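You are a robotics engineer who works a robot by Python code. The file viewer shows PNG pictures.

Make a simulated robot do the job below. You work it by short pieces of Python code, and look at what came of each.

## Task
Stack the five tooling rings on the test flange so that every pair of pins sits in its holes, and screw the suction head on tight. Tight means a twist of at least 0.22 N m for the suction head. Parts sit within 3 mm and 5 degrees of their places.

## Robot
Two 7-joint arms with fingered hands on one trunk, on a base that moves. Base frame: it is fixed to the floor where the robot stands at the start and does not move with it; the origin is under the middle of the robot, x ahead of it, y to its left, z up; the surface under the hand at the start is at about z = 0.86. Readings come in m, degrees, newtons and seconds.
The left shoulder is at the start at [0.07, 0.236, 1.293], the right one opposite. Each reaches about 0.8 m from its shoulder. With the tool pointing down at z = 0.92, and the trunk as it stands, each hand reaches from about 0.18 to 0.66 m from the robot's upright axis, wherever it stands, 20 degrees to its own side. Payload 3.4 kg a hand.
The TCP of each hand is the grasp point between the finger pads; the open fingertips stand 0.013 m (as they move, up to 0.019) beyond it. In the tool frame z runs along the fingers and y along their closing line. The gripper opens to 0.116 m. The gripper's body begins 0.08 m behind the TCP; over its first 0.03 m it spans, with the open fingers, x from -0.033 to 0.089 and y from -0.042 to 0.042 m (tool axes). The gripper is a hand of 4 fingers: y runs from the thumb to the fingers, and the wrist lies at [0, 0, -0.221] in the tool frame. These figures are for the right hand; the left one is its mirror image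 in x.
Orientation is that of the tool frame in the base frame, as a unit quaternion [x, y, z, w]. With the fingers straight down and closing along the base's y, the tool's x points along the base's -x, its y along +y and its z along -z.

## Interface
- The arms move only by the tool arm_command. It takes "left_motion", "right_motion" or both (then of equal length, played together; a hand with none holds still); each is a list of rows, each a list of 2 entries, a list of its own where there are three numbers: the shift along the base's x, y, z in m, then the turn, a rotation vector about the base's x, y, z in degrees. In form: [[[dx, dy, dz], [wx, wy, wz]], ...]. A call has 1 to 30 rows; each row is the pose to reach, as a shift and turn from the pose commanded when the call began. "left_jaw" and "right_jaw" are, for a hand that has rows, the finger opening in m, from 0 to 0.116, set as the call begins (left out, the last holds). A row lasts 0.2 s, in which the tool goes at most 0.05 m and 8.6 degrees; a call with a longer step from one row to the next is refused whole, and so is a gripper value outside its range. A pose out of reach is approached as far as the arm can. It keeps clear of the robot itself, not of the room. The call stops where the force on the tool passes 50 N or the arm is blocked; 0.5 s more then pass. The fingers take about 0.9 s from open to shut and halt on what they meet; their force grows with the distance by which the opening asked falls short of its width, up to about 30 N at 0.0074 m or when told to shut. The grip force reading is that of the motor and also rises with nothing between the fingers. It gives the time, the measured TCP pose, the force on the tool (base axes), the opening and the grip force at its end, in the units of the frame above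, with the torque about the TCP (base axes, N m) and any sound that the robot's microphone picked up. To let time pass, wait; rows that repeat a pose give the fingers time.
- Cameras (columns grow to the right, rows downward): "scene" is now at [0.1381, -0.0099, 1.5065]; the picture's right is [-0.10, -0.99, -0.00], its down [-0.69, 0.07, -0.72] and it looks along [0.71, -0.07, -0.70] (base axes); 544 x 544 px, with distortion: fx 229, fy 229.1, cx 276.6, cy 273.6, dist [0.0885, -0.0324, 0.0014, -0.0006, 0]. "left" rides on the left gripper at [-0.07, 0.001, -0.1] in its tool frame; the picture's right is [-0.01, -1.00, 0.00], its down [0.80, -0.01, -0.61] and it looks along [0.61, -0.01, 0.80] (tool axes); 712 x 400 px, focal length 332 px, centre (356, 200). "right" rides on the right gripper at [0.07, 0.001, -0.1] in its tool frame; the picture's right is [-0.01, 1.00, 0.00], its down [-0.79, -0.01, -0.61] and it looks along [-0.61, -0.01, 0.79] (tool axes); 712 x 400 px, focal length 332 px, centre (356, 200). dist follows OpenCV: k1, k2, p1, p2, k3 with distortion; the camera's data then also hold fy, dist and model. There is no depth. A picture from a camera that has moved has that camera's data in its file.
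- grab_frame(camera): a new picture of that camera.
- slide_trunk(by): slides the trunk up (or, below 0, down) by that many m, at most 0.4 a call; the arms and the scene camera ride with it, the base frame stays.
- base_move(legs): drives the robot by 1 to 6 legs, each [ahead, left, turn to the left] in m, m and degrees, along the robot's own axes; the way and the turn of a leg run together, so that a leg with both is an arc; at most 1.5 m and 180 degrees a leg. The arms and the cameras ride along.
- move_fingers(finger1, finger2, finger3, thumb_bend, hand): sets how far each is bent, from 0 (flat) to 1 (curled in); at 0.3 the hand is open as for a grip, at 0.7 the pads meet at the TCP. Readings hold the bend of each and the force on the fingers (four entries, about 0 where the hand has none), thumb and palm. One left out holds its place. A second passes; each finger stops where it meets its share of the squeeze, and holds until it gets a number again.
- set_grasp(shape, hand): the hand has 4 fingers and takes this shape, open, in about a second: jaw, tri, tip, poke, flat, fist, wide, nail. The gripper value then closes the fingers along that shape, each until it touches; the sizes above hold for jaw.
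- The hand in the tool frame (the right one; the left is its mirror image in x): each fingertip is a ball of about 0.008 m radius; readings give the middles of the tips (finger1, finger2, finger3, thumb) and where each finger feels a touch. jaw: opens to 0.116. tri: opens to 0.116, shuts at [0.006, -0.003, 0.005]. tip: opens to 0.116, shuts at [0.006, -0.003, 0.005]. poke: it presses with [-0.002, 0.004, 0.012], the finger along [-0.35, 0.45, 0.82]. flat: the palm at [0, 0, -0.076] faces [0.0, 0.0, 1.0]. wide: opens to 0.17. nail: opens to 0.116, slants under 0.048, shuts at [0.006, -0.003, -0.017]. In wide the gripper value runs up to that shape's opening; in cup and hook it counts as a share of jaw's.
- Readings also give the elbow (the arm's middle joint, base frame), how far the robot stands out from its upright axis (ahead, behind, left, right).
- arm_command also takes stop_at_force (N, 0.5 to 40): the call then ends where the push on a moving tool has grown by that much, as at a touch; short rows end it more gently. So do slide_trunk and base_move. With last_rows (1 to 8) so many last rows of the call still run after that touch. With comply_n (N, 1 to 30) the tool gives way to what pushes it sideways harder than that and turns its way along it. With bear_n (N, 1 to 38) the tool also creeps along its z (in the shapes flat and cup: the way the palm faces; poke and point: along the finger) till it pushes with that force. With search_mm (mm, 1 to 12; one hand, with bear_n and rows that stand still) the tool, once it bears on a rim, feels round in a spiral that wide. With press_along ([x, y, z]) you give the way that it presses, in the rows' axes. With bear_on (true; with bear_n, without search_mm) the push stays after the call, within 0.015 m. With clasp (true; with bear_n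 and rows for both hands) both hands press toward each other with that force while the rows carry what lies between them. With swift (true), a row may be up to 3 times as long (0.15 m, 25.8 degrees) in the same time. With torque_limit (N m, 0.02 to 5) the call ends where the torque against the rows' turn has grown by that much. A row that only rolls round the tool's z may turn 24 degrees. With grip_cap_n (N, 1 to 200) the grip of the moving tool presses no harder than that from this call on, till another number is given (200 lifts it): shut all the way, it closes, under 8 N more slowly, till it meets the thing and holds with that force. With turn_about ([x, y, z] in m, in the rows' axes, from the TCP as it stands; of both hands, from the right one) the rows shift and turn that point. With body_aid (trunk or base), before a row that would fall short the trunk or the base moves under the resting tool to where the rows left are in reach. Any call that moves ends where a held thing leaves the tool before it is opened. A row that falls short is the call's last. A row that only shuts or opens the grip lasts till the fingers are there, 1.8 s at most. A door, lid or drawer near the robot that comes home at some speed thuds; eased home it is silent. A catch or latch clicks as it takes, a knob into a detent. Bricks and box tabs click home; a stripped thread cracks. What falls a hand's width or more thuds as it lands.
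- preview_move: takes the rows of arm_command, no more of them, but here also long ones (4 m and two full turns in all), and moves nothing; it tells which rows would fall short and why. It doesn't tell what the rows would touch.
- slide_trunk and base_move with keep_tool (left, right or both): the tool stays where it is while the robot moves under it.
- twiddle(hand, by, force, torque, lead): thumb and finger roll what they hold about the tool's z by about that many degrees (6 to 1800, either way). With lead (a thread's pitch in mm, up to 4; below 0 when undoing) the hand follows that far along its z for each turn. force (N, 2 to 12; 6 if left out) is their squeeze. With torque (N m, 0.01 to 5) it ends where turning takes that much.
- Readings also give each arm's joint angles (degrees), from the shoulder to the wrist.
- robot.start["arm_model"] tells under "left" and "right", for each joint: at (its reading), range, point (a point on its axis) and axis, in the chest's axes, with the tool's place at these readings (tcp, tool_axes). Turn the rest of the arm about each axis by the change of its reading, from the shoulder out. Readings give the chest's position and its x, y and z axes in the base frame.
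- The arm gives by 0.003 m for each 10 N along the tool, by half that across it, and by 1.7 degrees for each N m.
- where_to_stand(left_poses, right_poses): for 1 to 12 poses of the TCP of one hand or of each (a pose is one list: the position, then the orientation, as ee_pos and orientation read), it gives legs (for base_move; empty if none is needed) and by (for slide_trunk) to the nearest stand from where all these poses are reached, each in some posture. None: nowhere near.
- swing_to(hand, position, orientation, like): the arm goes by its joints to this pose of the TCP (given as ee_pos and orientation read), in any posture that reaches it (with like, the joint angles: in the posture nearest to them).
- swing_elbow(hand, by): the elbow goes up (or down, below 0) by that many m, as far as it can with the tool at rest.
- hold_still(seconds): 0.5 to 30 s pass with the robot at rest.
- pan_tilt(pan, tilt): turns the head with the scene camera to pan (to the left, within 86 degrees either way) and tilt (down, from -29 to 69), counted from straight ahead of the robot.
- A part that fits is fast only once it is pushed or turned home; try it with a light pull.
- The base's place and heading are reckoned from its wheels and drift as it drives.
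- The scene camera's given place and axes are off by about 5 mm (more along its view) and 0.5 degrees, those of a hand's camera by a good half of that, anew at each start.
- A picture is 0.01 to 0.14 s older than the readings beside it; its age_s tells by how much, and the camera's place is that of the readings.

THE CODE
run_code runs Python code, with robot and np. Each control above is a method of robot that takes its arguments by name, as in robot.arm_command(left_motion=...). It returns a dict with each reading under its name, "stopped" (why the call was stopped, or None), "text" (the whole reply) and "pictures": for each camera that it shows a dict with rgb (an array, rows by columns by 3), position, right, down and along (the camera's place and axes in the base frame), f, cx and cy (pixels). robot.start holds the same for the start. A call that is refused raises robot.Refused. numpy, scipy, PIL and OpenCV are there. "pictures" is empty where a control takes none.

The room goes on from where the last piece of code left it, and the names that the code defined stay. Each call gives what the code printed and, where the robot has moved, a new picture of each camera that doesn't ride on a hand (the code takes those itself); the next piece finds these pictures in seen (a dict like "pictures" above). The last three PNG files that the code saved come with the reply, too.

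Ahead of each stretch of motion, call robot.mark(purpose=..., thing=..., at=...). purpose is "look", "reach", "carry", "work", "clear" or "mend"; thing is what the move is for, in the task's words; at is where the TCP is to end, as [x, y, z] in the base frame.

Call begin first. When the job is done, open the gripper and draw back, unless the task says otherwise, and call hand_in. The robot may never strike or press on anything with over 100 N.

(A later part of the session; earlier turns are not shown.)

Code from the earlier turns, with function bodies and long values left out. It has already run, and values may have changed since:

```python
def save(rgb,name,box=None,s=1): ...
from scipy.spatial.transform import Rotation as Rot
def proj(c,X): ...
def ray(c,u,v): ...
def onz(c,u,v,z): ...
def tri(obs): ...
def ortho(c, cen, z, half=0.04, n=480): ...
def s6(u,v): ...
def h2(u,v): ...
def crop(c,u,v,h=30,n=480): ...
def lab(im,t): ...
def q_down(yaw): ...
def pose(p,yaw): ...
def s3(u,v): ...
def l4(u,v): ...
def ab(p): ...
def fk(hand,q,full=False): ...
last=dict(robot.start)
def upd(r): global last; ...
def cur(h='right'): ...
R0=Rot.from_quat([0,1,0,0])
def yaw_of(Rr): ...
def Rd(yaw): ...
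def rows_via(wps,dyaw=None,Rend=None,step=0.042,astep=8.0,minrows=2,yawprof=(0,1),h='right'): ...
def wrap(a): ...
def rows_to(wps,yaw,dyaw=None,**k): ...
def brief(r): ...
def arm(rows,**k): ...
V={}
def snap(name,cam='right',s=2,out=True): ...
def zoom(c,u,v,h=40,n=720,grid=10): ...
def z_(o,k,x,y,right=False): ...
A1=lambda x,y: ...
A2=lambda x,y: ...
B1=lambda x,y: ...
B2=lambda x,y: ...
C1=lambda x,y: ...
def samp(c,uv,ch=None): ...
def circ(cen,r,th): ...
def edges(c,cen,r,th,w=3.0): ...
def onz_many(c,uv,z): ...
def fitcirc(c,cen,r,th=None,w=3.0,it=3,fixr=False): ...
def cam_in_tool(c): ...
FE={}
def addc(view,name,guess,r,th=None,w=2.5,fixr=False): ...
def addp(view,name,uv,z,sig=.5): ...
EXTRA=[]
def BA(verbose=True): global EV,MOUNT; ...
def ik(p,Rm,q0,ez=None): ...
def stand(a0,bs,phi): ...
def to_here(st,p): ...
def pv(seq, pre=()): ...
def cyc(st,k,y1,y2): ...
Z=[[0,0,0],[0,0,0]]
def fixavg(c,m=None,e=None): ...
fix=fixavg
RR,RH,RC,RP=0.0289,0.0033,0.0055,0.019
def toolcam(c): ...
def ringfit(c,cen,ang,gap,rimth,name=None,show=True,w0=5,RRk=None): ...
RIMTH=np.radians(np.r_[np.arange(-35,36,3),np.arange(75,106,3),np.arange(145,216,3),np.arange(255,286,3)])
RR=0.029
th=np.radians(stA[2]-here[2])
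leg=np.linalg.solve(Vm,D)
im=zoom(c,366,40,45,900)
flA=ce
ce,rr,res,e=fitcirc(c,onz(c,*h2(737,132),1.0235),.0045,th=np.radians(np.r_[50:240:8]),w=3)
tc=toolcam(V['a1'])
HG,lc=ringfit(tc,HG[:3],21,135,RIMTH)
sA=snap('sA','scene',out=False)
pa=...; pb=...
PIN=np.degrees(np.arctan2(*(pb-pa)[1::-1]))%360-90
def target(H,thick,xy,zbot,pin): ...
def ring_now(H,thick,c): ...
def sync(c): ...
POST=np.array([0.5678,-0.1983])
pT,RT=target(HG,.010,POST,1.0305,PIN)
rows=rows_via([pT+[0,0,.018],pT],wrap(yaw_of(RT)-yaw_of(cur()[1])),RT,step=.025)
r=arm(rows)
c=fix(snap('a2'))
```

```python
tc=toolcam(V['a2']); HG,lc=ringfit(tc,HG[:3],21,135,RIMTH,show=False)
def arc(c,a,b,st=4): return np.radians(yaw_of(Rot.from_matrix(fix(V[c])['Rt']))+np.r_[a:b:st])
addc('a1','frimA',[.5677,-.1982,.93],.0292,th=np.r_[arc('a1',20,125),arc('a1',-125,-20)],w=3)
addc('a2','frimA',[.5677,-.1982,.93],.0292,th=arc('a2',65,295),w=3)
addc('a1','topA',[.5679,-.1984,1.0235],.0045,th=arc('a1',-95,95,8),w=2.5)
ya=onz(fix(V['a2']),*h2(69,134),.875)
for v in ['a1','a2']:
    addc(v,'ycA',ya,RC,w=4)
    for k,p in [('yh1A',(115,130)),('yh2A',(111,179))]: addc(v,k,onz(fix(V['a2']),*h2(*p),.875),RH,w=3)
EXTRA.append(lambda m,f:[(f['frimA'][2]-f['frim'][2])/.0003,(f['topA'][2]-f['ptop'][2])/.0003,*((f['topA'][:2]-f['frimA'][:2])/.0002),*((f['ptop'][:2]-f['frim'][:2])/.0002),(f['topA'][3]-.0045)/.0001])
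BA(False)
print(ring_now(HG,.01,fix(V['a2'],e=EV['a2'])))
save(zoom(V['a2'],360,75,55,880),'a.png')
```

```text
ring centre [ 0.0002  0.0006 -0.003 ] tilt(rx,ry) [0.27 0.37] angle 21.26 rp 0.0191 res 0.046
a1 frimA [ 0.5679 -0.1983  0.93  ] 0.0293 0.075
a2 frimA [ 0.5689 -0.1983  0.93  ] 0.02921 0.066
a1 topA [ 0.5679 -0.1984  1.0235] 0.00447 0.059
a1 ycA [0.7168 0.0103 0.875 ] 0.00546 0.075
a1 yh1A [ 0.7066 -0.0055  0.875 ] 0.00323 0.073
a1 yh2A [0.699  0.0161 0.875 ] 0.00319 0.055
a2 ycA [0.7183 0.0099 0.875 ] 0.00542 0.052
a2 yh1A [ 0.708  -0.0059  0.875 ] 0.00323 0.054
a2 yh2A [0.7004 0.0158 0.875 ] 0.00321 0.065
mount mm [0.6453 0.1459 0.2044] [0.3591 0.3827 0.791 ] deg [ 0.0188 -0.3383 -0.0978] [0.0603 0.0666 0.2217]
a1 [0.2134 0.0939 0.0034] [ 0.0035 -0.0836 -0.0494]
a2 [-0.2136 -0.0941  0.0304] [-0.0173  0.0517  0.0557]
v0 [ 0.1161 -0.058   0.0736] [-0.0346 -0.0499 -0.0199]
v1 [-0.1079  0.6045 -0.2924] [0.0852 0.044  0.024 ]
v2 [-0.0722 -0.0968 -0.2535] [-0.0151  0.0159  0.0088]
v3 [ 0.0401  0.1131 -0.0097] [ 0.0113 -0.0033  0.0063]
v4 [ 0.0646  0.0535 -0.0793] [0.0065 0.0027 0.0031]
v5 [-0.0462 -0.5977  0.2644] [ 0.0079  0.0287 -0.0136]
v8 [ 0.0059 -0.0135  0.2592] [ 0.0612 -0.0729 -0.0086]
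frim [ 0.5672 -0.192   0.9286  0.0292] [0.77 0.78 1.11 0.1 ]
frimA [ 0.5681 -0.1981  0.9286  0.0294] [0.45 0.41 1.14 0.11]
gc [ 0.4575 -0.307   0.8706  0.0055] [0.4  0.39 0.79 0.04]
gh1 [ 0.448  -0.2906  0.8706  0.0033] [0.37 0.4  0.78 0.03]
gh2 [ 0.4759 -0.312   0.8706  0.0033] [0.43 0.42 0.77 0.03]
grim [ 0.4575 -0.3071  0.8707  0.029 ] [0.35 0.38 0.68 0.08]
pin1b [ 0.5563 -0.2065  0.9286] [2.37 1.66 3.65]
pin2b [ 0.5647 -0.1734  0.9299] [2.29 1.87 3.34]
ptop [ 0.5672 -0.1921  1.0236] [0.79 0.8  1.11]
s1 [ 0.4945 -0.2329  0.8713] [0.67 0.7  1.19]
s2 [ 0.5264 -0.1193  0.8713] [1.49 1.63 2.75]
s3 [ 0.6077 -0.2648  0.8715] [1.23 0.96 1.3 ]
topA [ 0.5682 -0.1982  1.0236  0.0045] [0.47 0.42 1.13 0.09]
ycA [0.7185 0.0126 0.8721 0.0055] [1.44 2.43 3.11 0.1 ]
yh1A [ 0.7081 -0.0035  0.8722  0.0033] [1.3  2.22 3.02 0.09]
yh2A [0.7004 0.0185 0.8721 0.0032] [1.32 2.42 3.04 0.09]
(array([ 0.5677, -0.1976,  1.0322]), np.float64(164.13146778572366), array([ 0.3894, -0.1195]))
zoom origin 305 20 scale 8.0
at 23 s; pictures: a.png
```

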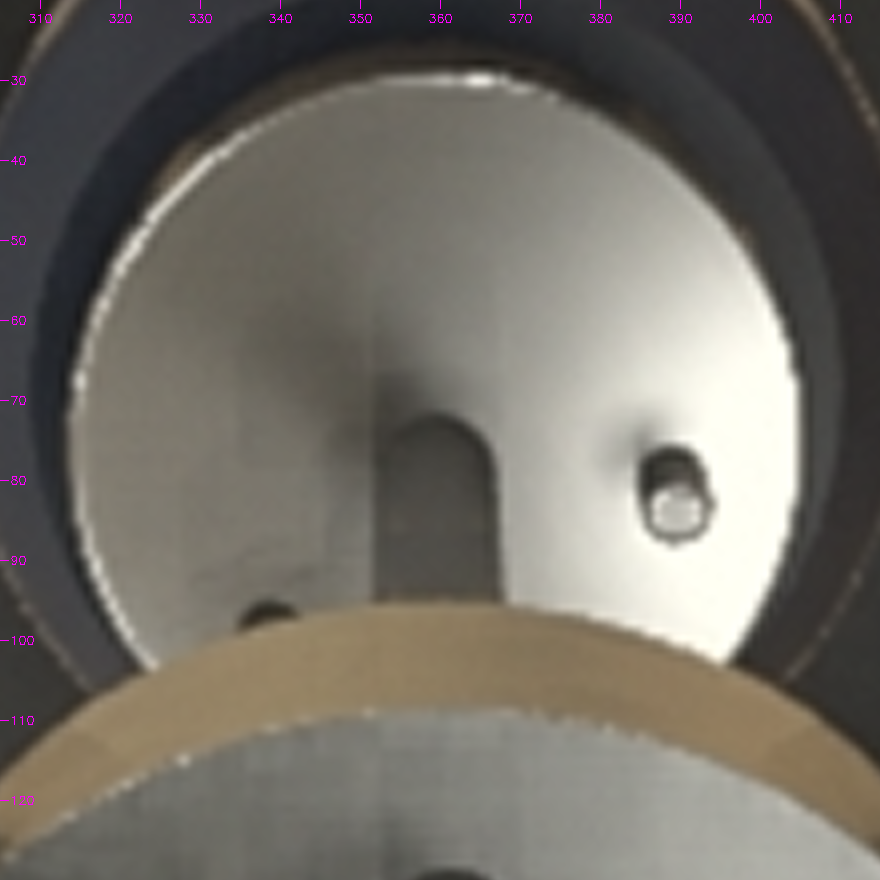

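```python
def down_rows(dxy,zs,dyaw=0): return [[[float(dxy[0]),float(dxy[1]),float(-z)],[0,0,float(dyaw)]] for z in zs]
zs=[.003,.006,.008,.010,.013]+list(np.linspace(.023,.090,8))+[.093,.095,.097,.099,.101,.103,.105]
r=arm(down_rows((.0005,-.0006),zs),stop_at_force=4.0)
print(r['right_finger forces'],r.get('right_touch'))
c=fix(snap('a3')); tc=toolcam(V['a3']); print(ring_now(HG,.01,c))
sA=snap('sA3','scene',out=False); save(sA['rgb'],'b.png',(220,230,320,350),7)
```

```text
t 29.4 stopped stopped in row 20 (right hand): the force on the tool changed by as much as was asked; the commanded pose now lies on the row's line, as far along as the tool got pos [0.5686, -0.1972, 0.9441] yaw 142.81 tilt [-0.51  0.65] F [-1.4, 0.7, 1.7] T [0.01, 0.01, -0.05] w 0.0402 gf 16.5 q [-30.5, 115.5, 19.1, 132.7, -82.1, 64.7, 32.4] elbow [0.5149, -0.4764, 1.2882]
  >> right joints allow a turn about the tool's z of: [150.0, -200.0]
  >> stopped in row 20 (right hand): the force on the tool changed by as much as was asked; the commanded pose now lies on the row's line, as far along as the tool got
[16.5, 17.7, 17.8, 0.0, 15.9, 2.2] [[0.0151, 0.0248, 0.0047], [-0.0162, 0.0252, 0.0044], [-0.0155, -0.0231, 0.0048], [0.0161, -0.0233, 0.0044]]
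(array([ 0.5675, -0.1983,  0.9313]), np.float64(164.05596106084707), array([ 0.3477, -0.2401]))
at 29 s; pictures: scene, a3.png, b.png
```

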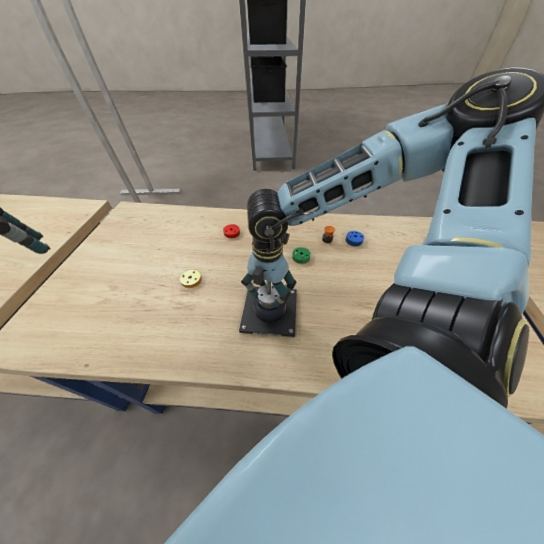

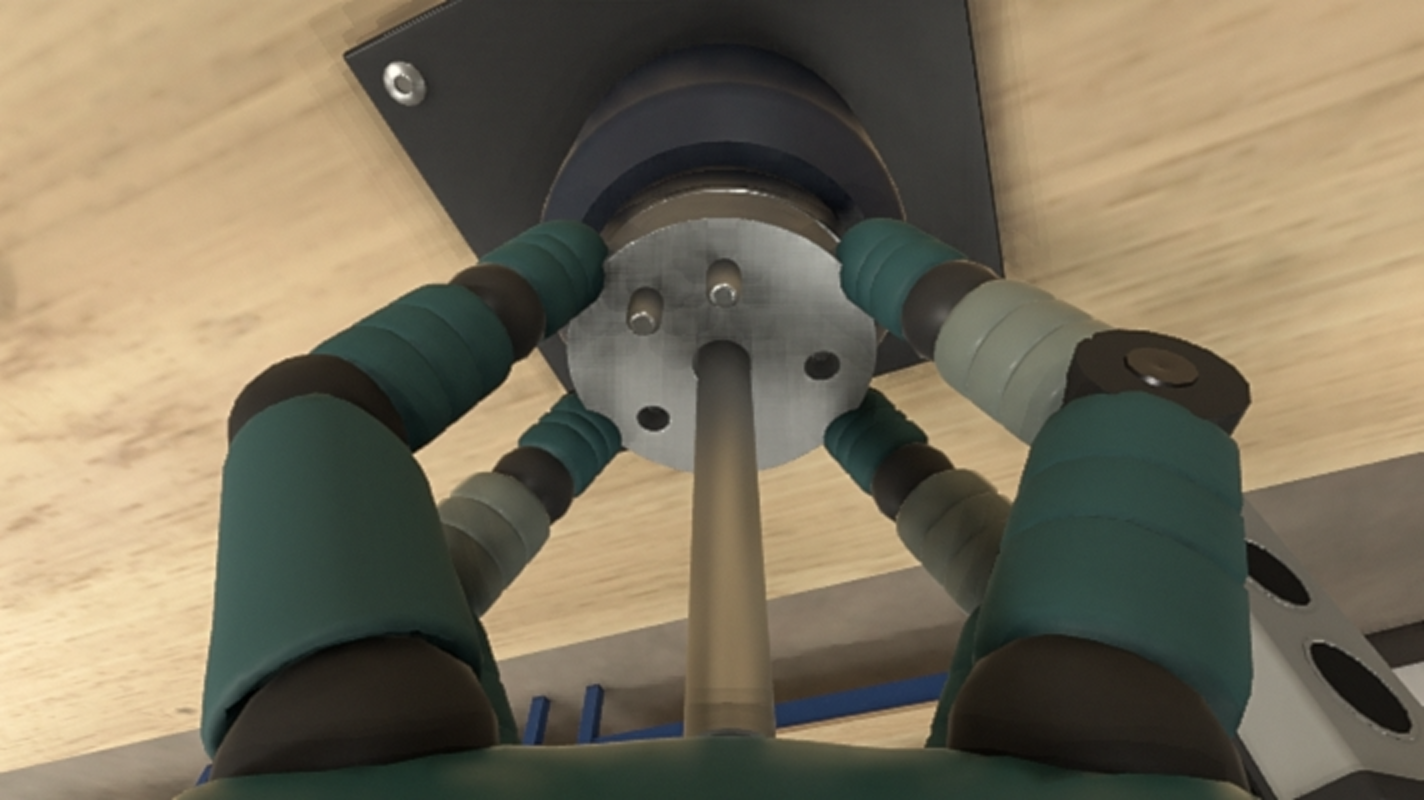

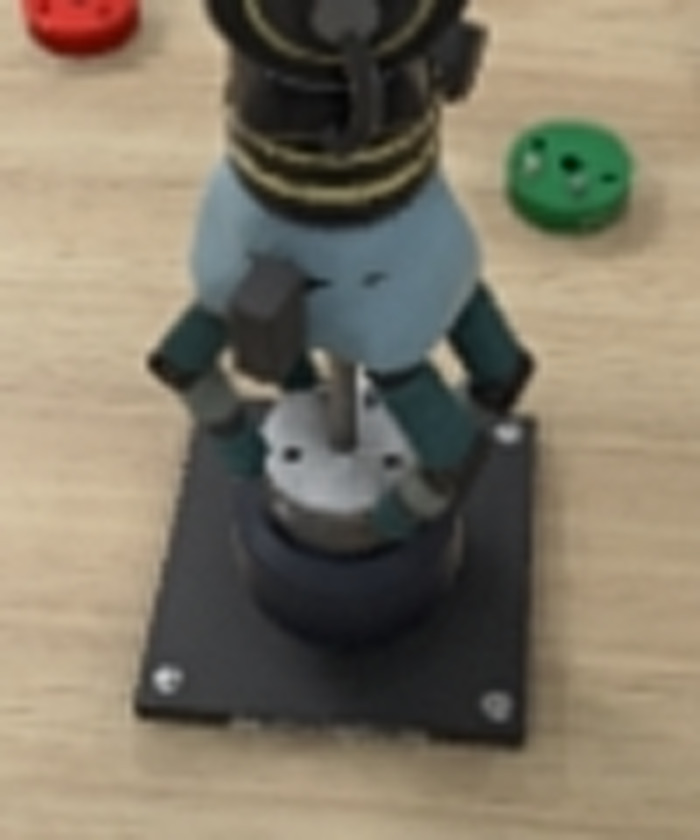

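```python
robot.mark(purpose='clear',thing='grey tooling ring',at=[0.568,-0.197,1.045])
r=arm([[[0,0,0.001],[0,0,0]]],right_jaw=0.076)
c=fix(snap('a4'))
WTH=np.radians(np.r_[0:360:5])
def arcs(view,*ab_): return np.concatenate([arc(view,a,b,3) for a,b in ab_])
HW,lc=ringfit(c,[.5681,-.1981,.9395],164,135,arcs('a4',(20,340)))
for p in [(0,0)]: print(c['T'])
```

```text
t 30.3 stopped None pos [0.5688, -0.1965, 0.9433] yaw 142.81 tilt [-0.51  0.65] F [-0.4, 0.7, 0.3] T [-0.02, -0.05, 0.01] w 0.0736 gf 0.1 q [-30.2, 115.3, 18.9, 132.8, -82.1, 65.0, 32.3] elbow [0.5181, -0.4751, 1.2876]
  >> right joints allow a turn about the tool's z of: [150.0, -200.0]
ring centre [ 0.5675 -0.1979  0.9408] tilt(rx,ry) [-0.16 -0.12] angle 164.20 rp 0.0190 res 0.048
[ 0.5682 -0.1976  0.9441]
at 30 s; pictures: scene, a4.png, fit.png
```

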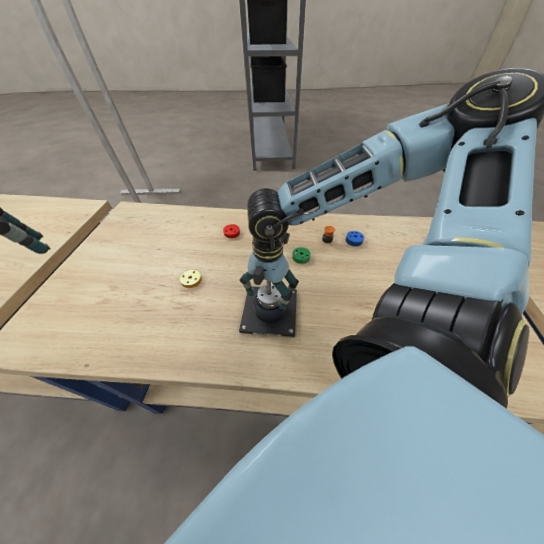

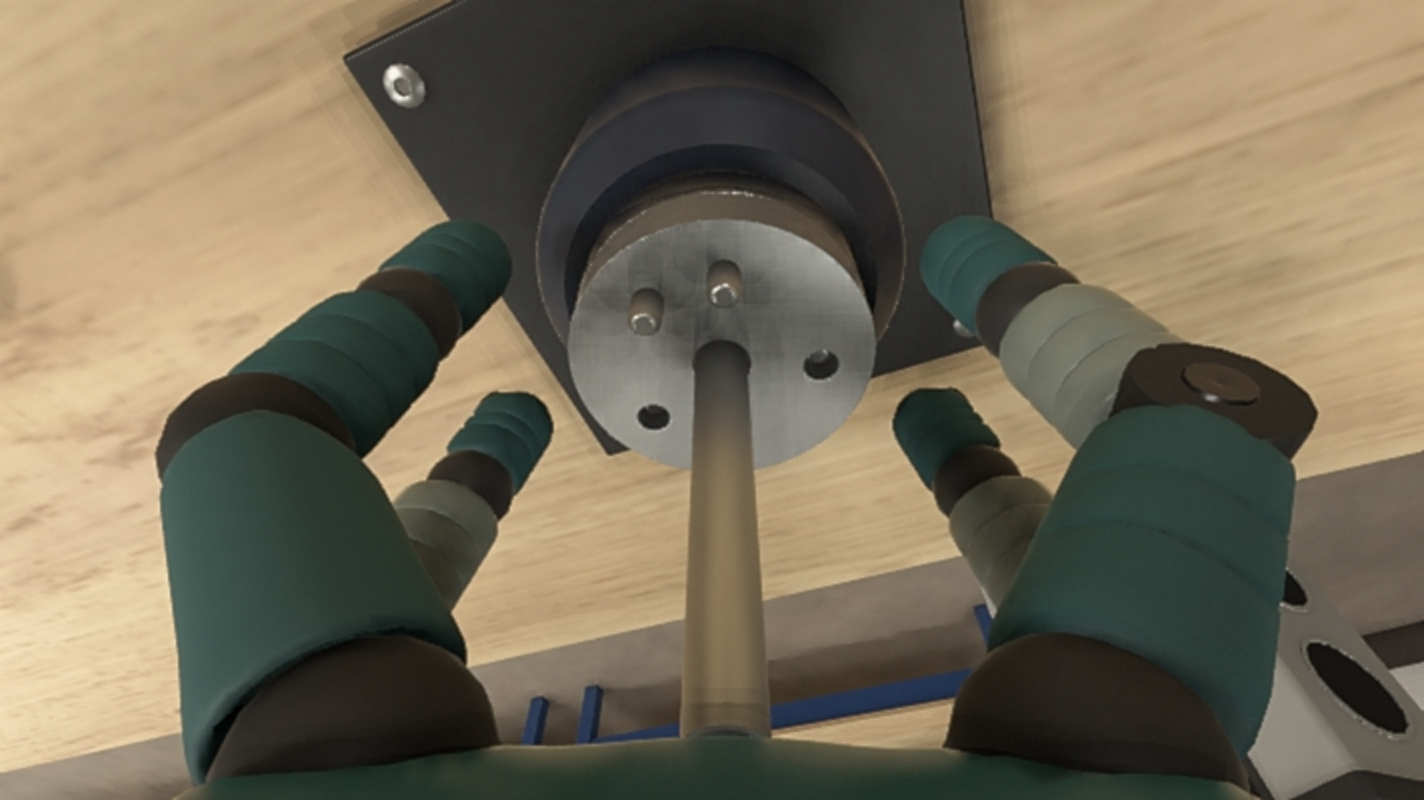

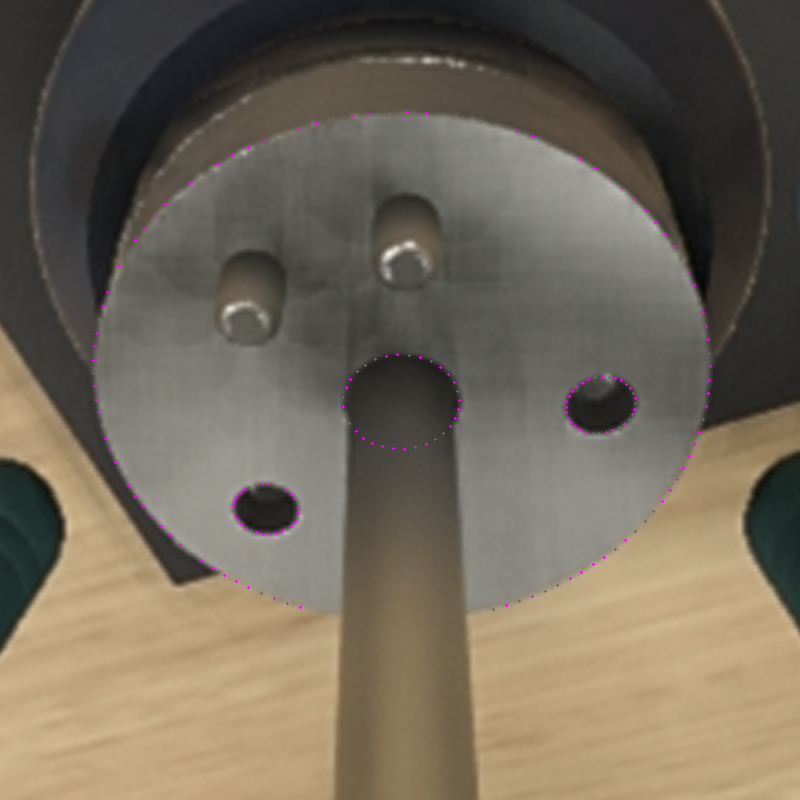

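```python
def lcpix(lc,x,y):  # pixel of fit.png to picture
    p=proj(lc,np.zeros(3)); return int(p[0])-100+x/4,int(p[1])-100+y/4
for zt in [.005,.006,.007]:
    q=[onz(lc,*lcpix(lc,*p),zt) for p in [(405,266),(245,324)]]
    print(zt,[(round(np.linalg.norm(p[:2]),4),round(np.degrees(np.arctan2(p[1],p[0])),1)) for p in q])
sA=V['sA']; s7=lambda x,y:(220+(x+.5)/7-.5,210+(y+.5)/7-.5)
off=np.array([.5678,-.1981,0])-onz(sA,*s7(344,603),.9305)*[1,1,0]; print(off)
pb=onz(sA,*s7(949,183),.881)+off; pg=onz(sA,*s7(571,303),.879)+off; phd=onz(sA,*s7(768,131),.905)+off
print(pb,pg,phd, onz(fix(V['v0']),*h2(480,501),.881),onz(fix(V['v0']),*h2(667,468),.879))
sync(c); p0=cur()[0]
goal=np.array([pb[0],pb[1],0.935]); mid=p0+(goal-p0)*.55; mid[2]=1.03
rows=rows_to([[p0[0],p0[1],1.0],[p0[0]+.008,p0[1]-.012,1.045],mid,goal+[-.008,.012,.03],goal],143)
print(len(rows),robot.preview_move(right_motion=rows+[[[*rows[-1][0][:2],rows[-1][0][2]-.062],rows[-1][1]]])['text'])
print(np.array([r_[0] for r_ in rows])+p0)
```

```text
0.005 [(np.float64(0.0176), np.float64(-38.2)), (np.float64(0.0181), np.float64(11.3))]
0.006 [(np.float64(0.0182), np.float64(-38.1)), (np.float64(0.0184), np.float64(9.6))]
0.007 [(np.float64(0.0188), np.float64(-38.1)), (np.float64(0.0187), np.float64(7.9))]
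[ 0.0044 -0.0049  0.    ]
[ 0.785 -0.533  0.881] [ 0.7447 -0.334   0.879 ] [ 0.8128 -0.4474  0.905 ] [ 0.7872 -0.5238  0.881 ] [ 0.7436 -0.3257  0.879 ]
17 every row is in reach
right fingertips at the last pose, as now bent (base frame): [[0.775, -0.58, 0.869], [0.745, -0.557, 0.868], [0.798, -0.486, 0.868], [0.829, -0.508, 0.868]]
[[ 0.5682 -0.1976  0.953 ]
 [ 0.5682 -0.1976  0.9791]
 [ 0.5692 -0.199   1.0156]
 [ 0.5764 -0.2099  1.045 ]
 [ 0.588  -0.2277  1.0444]
 [ 0.605  -0.254   1.0429]
 [ 0.6256 -0.2859  1.0405]
 [ 0.6477 -0.3204  1.0374]
 [ 0.6695 -0.3542  1.0338]
 [ 0.689  -0.3845  1.0296]
 [ 0.7081 -0.4142  1.0232]
 [ 0.7278 -0.445   1.0134]
 [ 0.7468 -0.4746  1.0003]
 [ 0.7636 -0.5005  0.9844]
 [ 0.7765 -0.5204  0.9658]
 [ 0.7832 -0.5304  0.9437]
 [ 0.785  -0.533   0.935 ]]
at 30 s; pictures: scene
```

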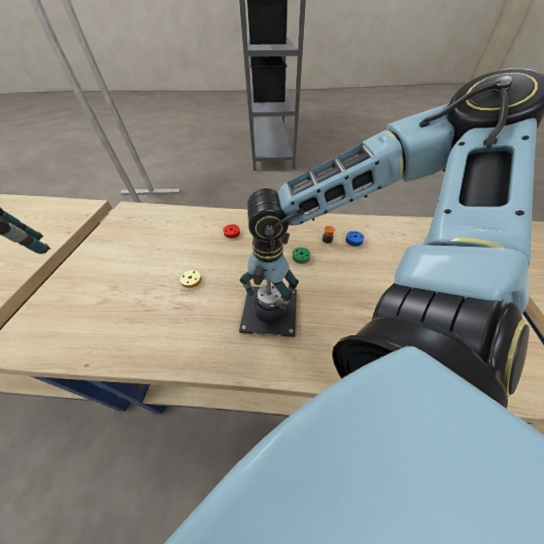

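```python
robot.mark(purpose='reach',thing='blue tooling ring',at=[0.785,-0.533,0.876])
r=arm(rows); c=fix(snap('b1')); print(c['T'])
HB,lc=ringfit(c,onz(c,*proj(c,pb),.881),-11.5,45,arcs('b1',(0,360)),w0=10)
```

```text
t 34.4 stopped None pos [0.7873, -0.5321, 0.9351] yaw 142.91 tilt [-0.25 -0.04] F [0.4, 0.3, 0.0] T [0.02, 0.02, 0.01] w 0.076 gf 0.0 q [-31.0, 87.4, 27.3, 63.9, -90.4, 85.6, -47.0] elbow [0.4796, -0.536, 1.1829]
  >> right joints allow a turn about the tool's z of: [220.0, -120.0]
[ 0.7859 -0.533   0.9355]
ring centre [ 0.7853 -0.5354  0.8779] tilt(rx,ry) [-0.13 -0.16] angle -10.88 rp 0.0191 res 0.041
at 34 s; pictures: scene, b1.png, fit.png
```

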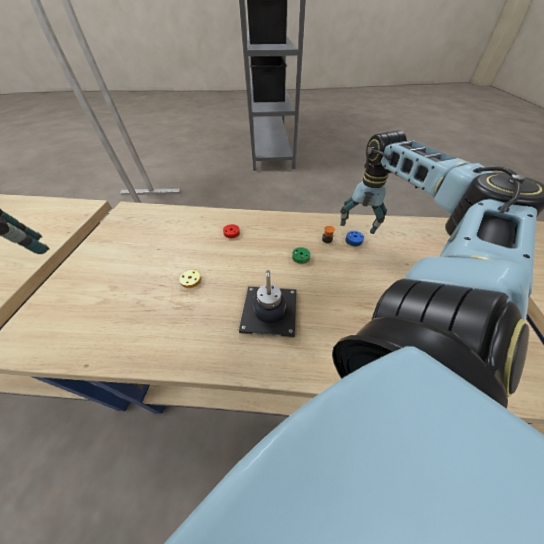

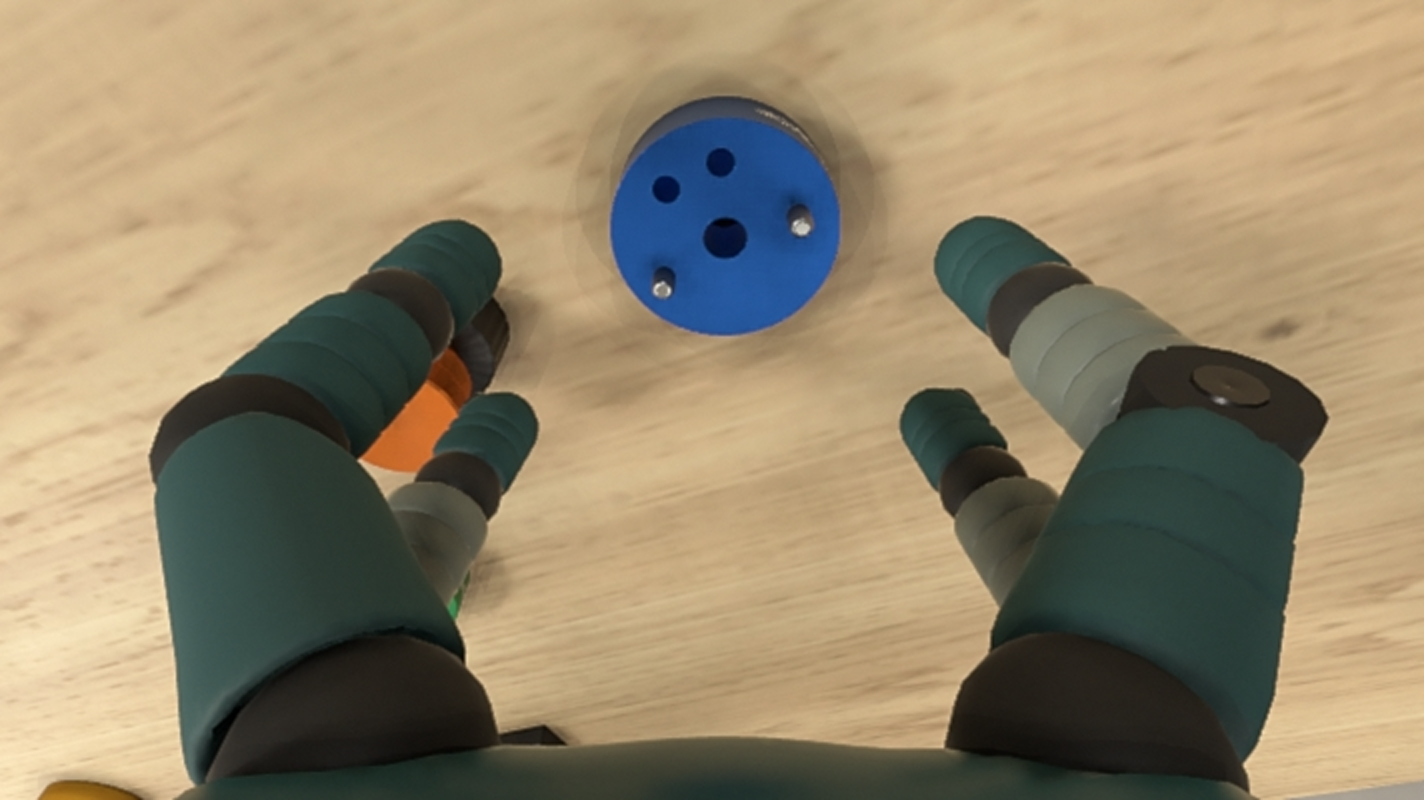

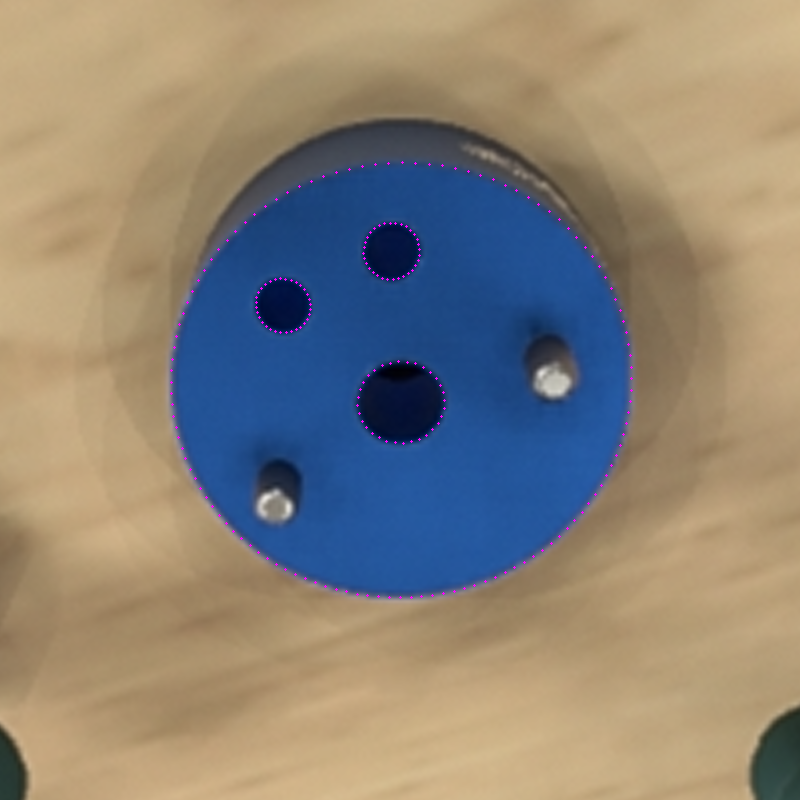

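```python
def thick_from(lc,x,y):
    u,v=lcpix(lc,x,y); ts=np.arange(.005,.03,.0001); return ts[np.argmin([abs(np.linalg.norm(onz(lc,u,v,-t)[:2])-RR) for t in ts])]
def pins_from(lc,ps,zt=.007):
    q=[onz(lc,*lcpix(lc,*p),zt) for p in ps]; print([(round(np.linalg.norm(p[:2]),4),round(np.degrees(np.arctan2(p[1],p[0])),1)) for p in q])
print('thick',thick_from(lc,400,119)); pins_from(lc,[(552,381),(274,506)])
def grab(H,z,yaw,c,cap=16):
    sync(c); p0=cur()[0]; g=np.array([H[0],H[1],z])
    rows=rows_to([g+[0,0,(p0[2]-z)*.45],g],yaw,step=.02)
    pr=robot.preview_move(right_motion=rows)['text'].split('\n')[0]; print(pr); assert pr.startswith('every')
    r=arm(rows)
    if abs(r['right_force'][2])>6: return r
    r=arm([Z],right_jaw=0.0,grip_cap_n=cap); print(r['right_finger forces'],r['right_fingertips'],r.get('right_touch')); return r
r=grab(HB,.876,143,c); c=fix(snap('b2'))
tc=toolcam(V['b2']); HBh,lc=ringfit(tc,[0,0,.002],-11-143,45,RIMTH,w0=8)
```

```text
thick 0.01940000000000004
[(np.float64(0.0189), np.float64(-109.2)), (np.float64(0.0195), np.float64(86.6))]
every row is in reach
t 36.6 stopped None pos [0.7858, -0.5356, 0.8751] yaw 143.17 tilt [ 0.29 -0.22] F [0.0, 0.5, -0.2] T [0.0, 0.01, -0.02] w 0.076 gf 0.1 q [-41.9, 94.6, 16.1, 60.8, -73.8, 69.0, -49.5] elbow [0.4947, -0.5231, 1.1971]
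  >> right joints allow a turn about the tool's z of: [220.0, -120.0]
t 38.9 stopped None pos [0.7859, -0.5355, 0.8749] yaw 143.17 tilt [ 0.18 -0.18] F [-0.1, -0.3, -0.6] T [-0.04, 0.04, 0.01] w 0.0408 gf 15.5 q [-41.9, 94.5, 16.1, 60.9, -73.9, 69.0, -49.5] elbow [0.4947, -0.5231, 1.1971]
  >> right joints allow a turn about the tool's z of: [220.0, -120.0]
[14.4, 15.0, 13.6, 0.0, 15.5, 0.1] [[0.0191, 0.0278, 0.0042], [-0.0194, 0.0281, 0.0046], [-0.0189, -0.0278, 0.0048], [0.0189, -0.0274, 0.0039]] [[0.0164, 0.0245, 0.0045], [-0.0166, 0.0235, 0.004], [-0.0158, -0.0233, 0.0036], [0.0175, -0.0227, 0.004]]
ring centre [0.     0.0005 0.0037] tilt(rx,ry) [-0.45  0.25] angle -155.13 rp 0.0191 res 0.035
at 39 s; pictures: scene, b2.png, fit.png
```

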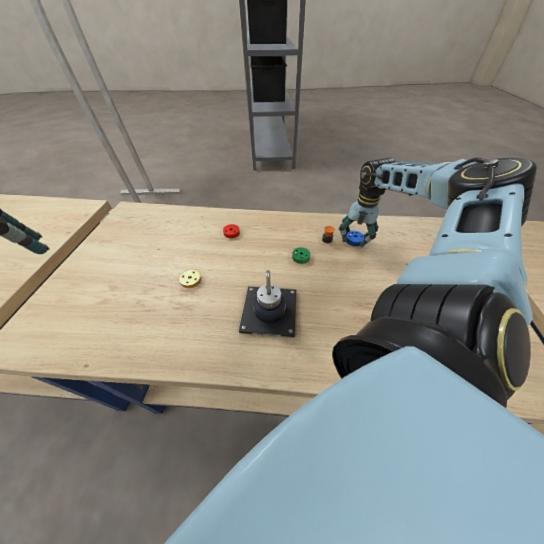

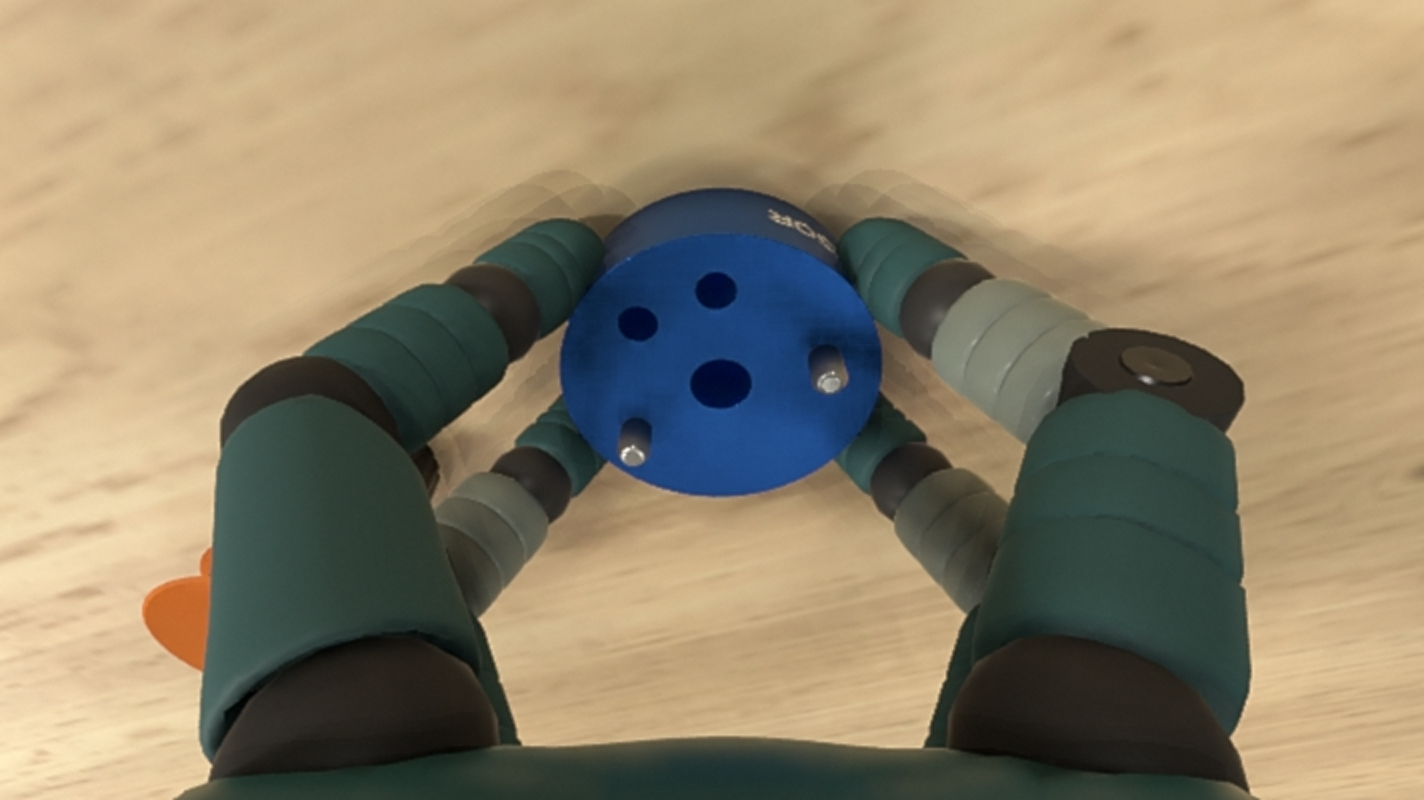

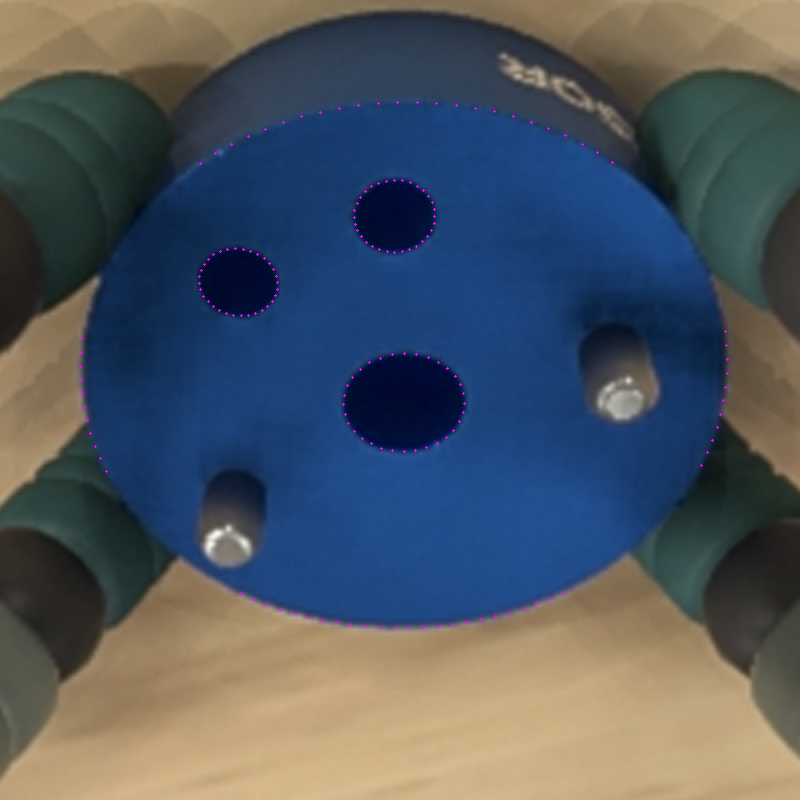

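```python
tB=thick_from(lc,405,12); print('thick',tB); pins_from(lc,[(622,400),(226,546)],.0075)
POST=np.array([0.5680,-0.1981]); MID=164.15
def carry(H,thick,pin,c,dyaw=None,yawprof=(0.1,0.95),go=True,zb=1.032):
    sync(c); p0=cur()[0]; pT,RT=target(H,thick,POST,zb,pin); u=(pT-p0)*[1,1,0]; Lh=np.linalg.norm(u); u/=Lh
    wps=[p0+[0,0,.03],p0+u*.02+[0,0,.085],np.r_[(p0+u*max(Lh*.4,.05))[:2],pT[2]-.005] if Lh>.3 else np.r_[(p0+u*Lh*.3)[:2],pT[2]-.005],pT-u*.07+[0,0,.022],pT-u*.012+[0,0,.018],pT]
    dy=wrap(yaw_of(RT)-yaw_of(cur()[1])) if dyaw is None else dyaw+wrap(yaw_of(RT)-yaw_of(cur()[1])-dyaw)
    rows=rows_via(wps,dy,RT,yawprof=yawprof,step=.04)
    ex=[[[*rows[-1][0][:2],rows[-1][0][2]-.09],rows[-1][1]]]
    pr=robot.preview_move(right_motion=rows+ex if len(rows)<30 else rows)['text'].split('\n')[0]; print(len(rows),dy,pT,pr)
    if not go or not pr.startswith('every'): print(np.array([r_[0] for r_ in rows])+p0); return rows
    return arm(rows)
robot.mark(purpose='carry',thing='blue tooling ring',at=[0.568,-0.198,0.955])
r=carry(HBh,tB,MID+180,c)
c=fix(snap('b3')); tc=toolcam(V['b3']); HBh,lc=ringfit(tc,HBh[:3],np.degrees(HBh[5]),45,RIMTH,show=False); print(ring_now(HBh,tB,c))
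ce,rr,res,e=fitcirc(c,[*POST,.9406],RR,th=arc('b3',75,285),w=4); print('grey top',ce,rr,res)
```

```text
thick 0.019200000000000036
[(np.float64(0.019), np.float64(107.4)), (np.float64(0.0193), np.float64(-57.5))]
16 -3.738324519248266 [ 0.5683 -0.1977  1.0475] every row is in reach
t 43.5 stopped None pos [0.5712, -0.1976, 1.0468] yaw 139.14 tilt [-0.47  0.05] F [-0.3, -0.3, -2.4] T [-0.01, -0.01, 0.01] w 0.0407 gf 15.7 q [-26.6, 107.4, 38.4, 130.5, -71.0, 87.7, 33.7] elbow [0.5047, -0.4976, 1.2715]
  >> right joints allow a turn about the tool's z of: [160.0, -200.0]
ring centre [0.0002 0.0003 0.0037] tilt(rx,ry) [-0.51  0.18] angle -154.81 rp 0.0191 res 0.031
(array([ 0.5703, -0.1986,  1.0311]), np.float64(344.3142418163431), array([ 0.1356, -0.4363]))
grey top [ 0.5683 -0.1981  0.9406] 0.029136973850994716 0.05164846531858017
at 43 s; pictures: scene, b3.png
```

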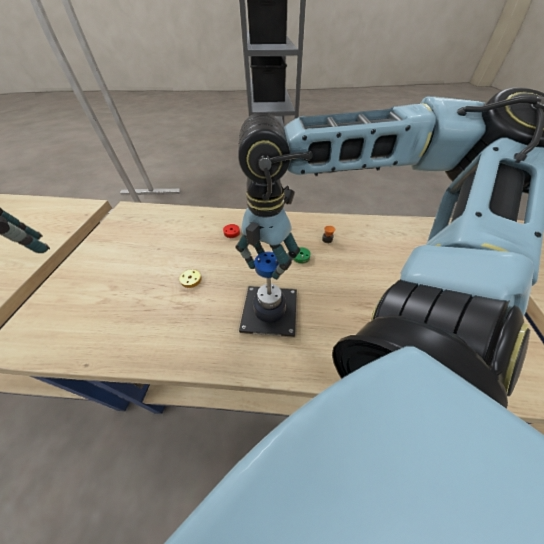

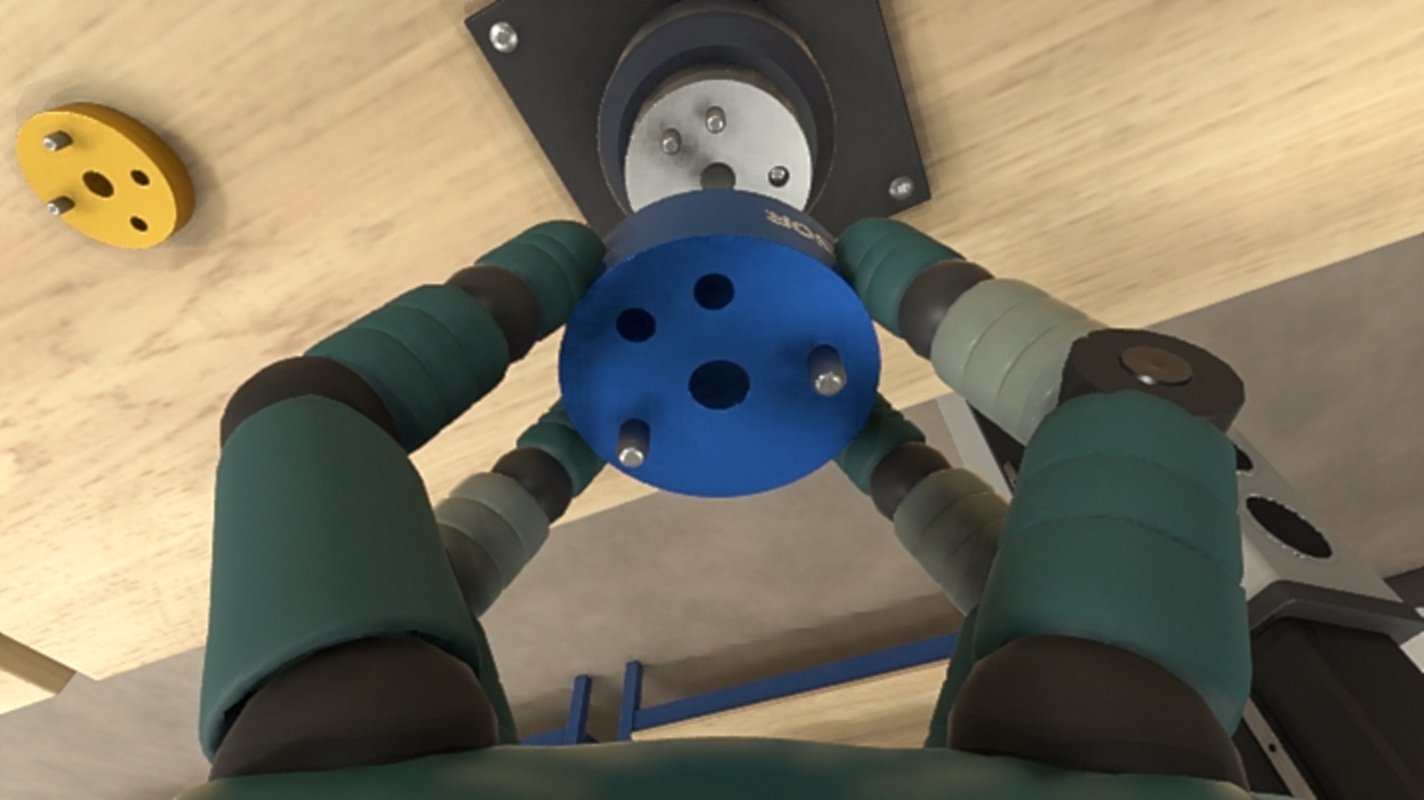

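```python
def nudge(H,thick,pin,c,xy,zb):
    sync(c); pT,RT=target(H,thick,xy,zb,pin)
    return arm(rows_via([pT],wrap(yaw_of(RT)-yaw_of(cur()[1])),RT,minrows=1) if 0 else [[[float(v) for v in pT-cur()[0]],[float(v) for v in (RT*cur()[1].inv()).as_rotvec(degrees=True)]]])
r=nudge(HBh,tB,MID+180,c,[.5681,-.1981],1.0285)
c=fix(snap('b4',out=False)); tc=toolcam(V['b4']); HBh,lc=ringfit(tc,HBh[:3],np.degrees(HBh[5]),45,RIMTH,show=False); print(ring_now(HBh,tB,c))
ce,rr,res,e=fitcirc(c,[*POST,.9406],RR,th=arc('b4',80,280),w=4); print('grey top',ce,rr,res)
```

```text
t 44.0 stopped None pos [0.5689, -0.1975, 1.044] yaw 139.25 tilt [-0.16 -0.43] F [0.3, -0.3, -1.3] T [0.0, 0.0, -0.01] w 0.0407 gf 16.0 q [-26.9, 108.1, 38.3, 131.0, -71.3, 87.4, 34.6] elbow [0.5065, -0.4937, 1.272]
  >> right joints allow a turn about the tool's z of: [140.0, -200.0]
ring centre [0.0002 0.0003 0.0037] tilt(rx,ry) [-0.53  0.18] angle -154.80 rp 0.0191 res 0.032
(array([ 0.5674, -0.1983,  1.0291]), np.float64(344.2624385573786), array([-0.1328,  0.2168]))
grey top [ 0.5671 -0.1982  0.9406] 0.029192285552361398 0.062024740656148325
at 44 s; pictures: scene
```

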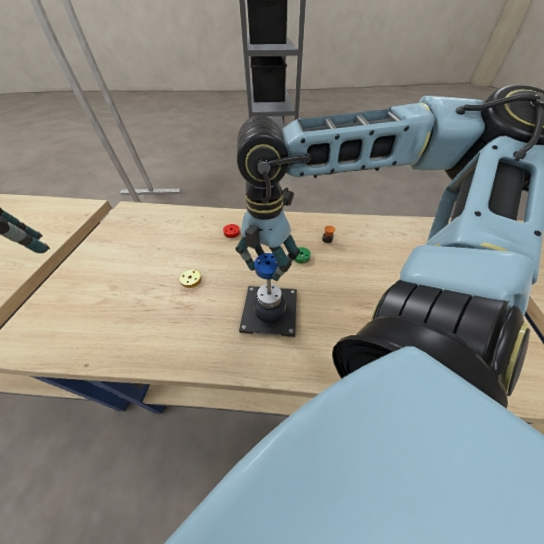

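```python
def lower(dxy,total,F=5.0):
    zs=[.003,.005,.008]; n=max(1,int(np.ceil((total-.012-.008)/.01)))
    zs+=list(np.linspace(.008,total-.012,n+1)[1:])+[total-.009,total-.007,total-.005,total-.003,total-.001,total+.001,total+.003]
    r=arm(down_rows(dxy,zs),stop_at_force=F); print(r['right_finger forces']); return r
r=lower((0,0),.0885)
c=fix(snap('b5')); tc=toolcam(V['b5']); HBh,lc=ringfit(tc,HBh[:3],np.degrees(HBh[5]),45,RIMTH,show=False); print(ring_now(HBh,tB,c))
```

```text
t 46.0 stopped stopped in row 5 (right hand): the force on the tool changed by as much as was asked; the commanded pose now lies on the row's line, as far along as the tool got pos [0.5675, -0.1972, 1.0266] yaw 139.25 tilt [-0.16 -0.43] F [0.6, 0.3, -0.1] T [0.0, 0.0, 0.01] w 0.0406 gf 15.8 q [-28.2, 107.9, 36.3, 132.2, -73.8, 84.9, 35.2] elbow [0.5084, -0.4951, 1.2713]
  >> right joints allow a turn about the tool's z of: [140.0, -200.0]
  >> stopped in row 5 (right hand): the force on the tool changed by as much as was asked; the commanded pose now lies on the row's line, as far along as the tool got
[16.5, 15.7, 16.3, 0.0, 17.5, 0.0]
ring centre [0.0002 0.0001 0.0038] tilt(rx,ry) [-0.43  0.28] angle -154.85 rp 0.0191 res 0.032
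(array([ 0.5664, -0.1977,  1.0113]), np.float64(344.3012172658018), array([-0.3189,  0.3859]))
at 46 s; pictures: scene, b5.png
```

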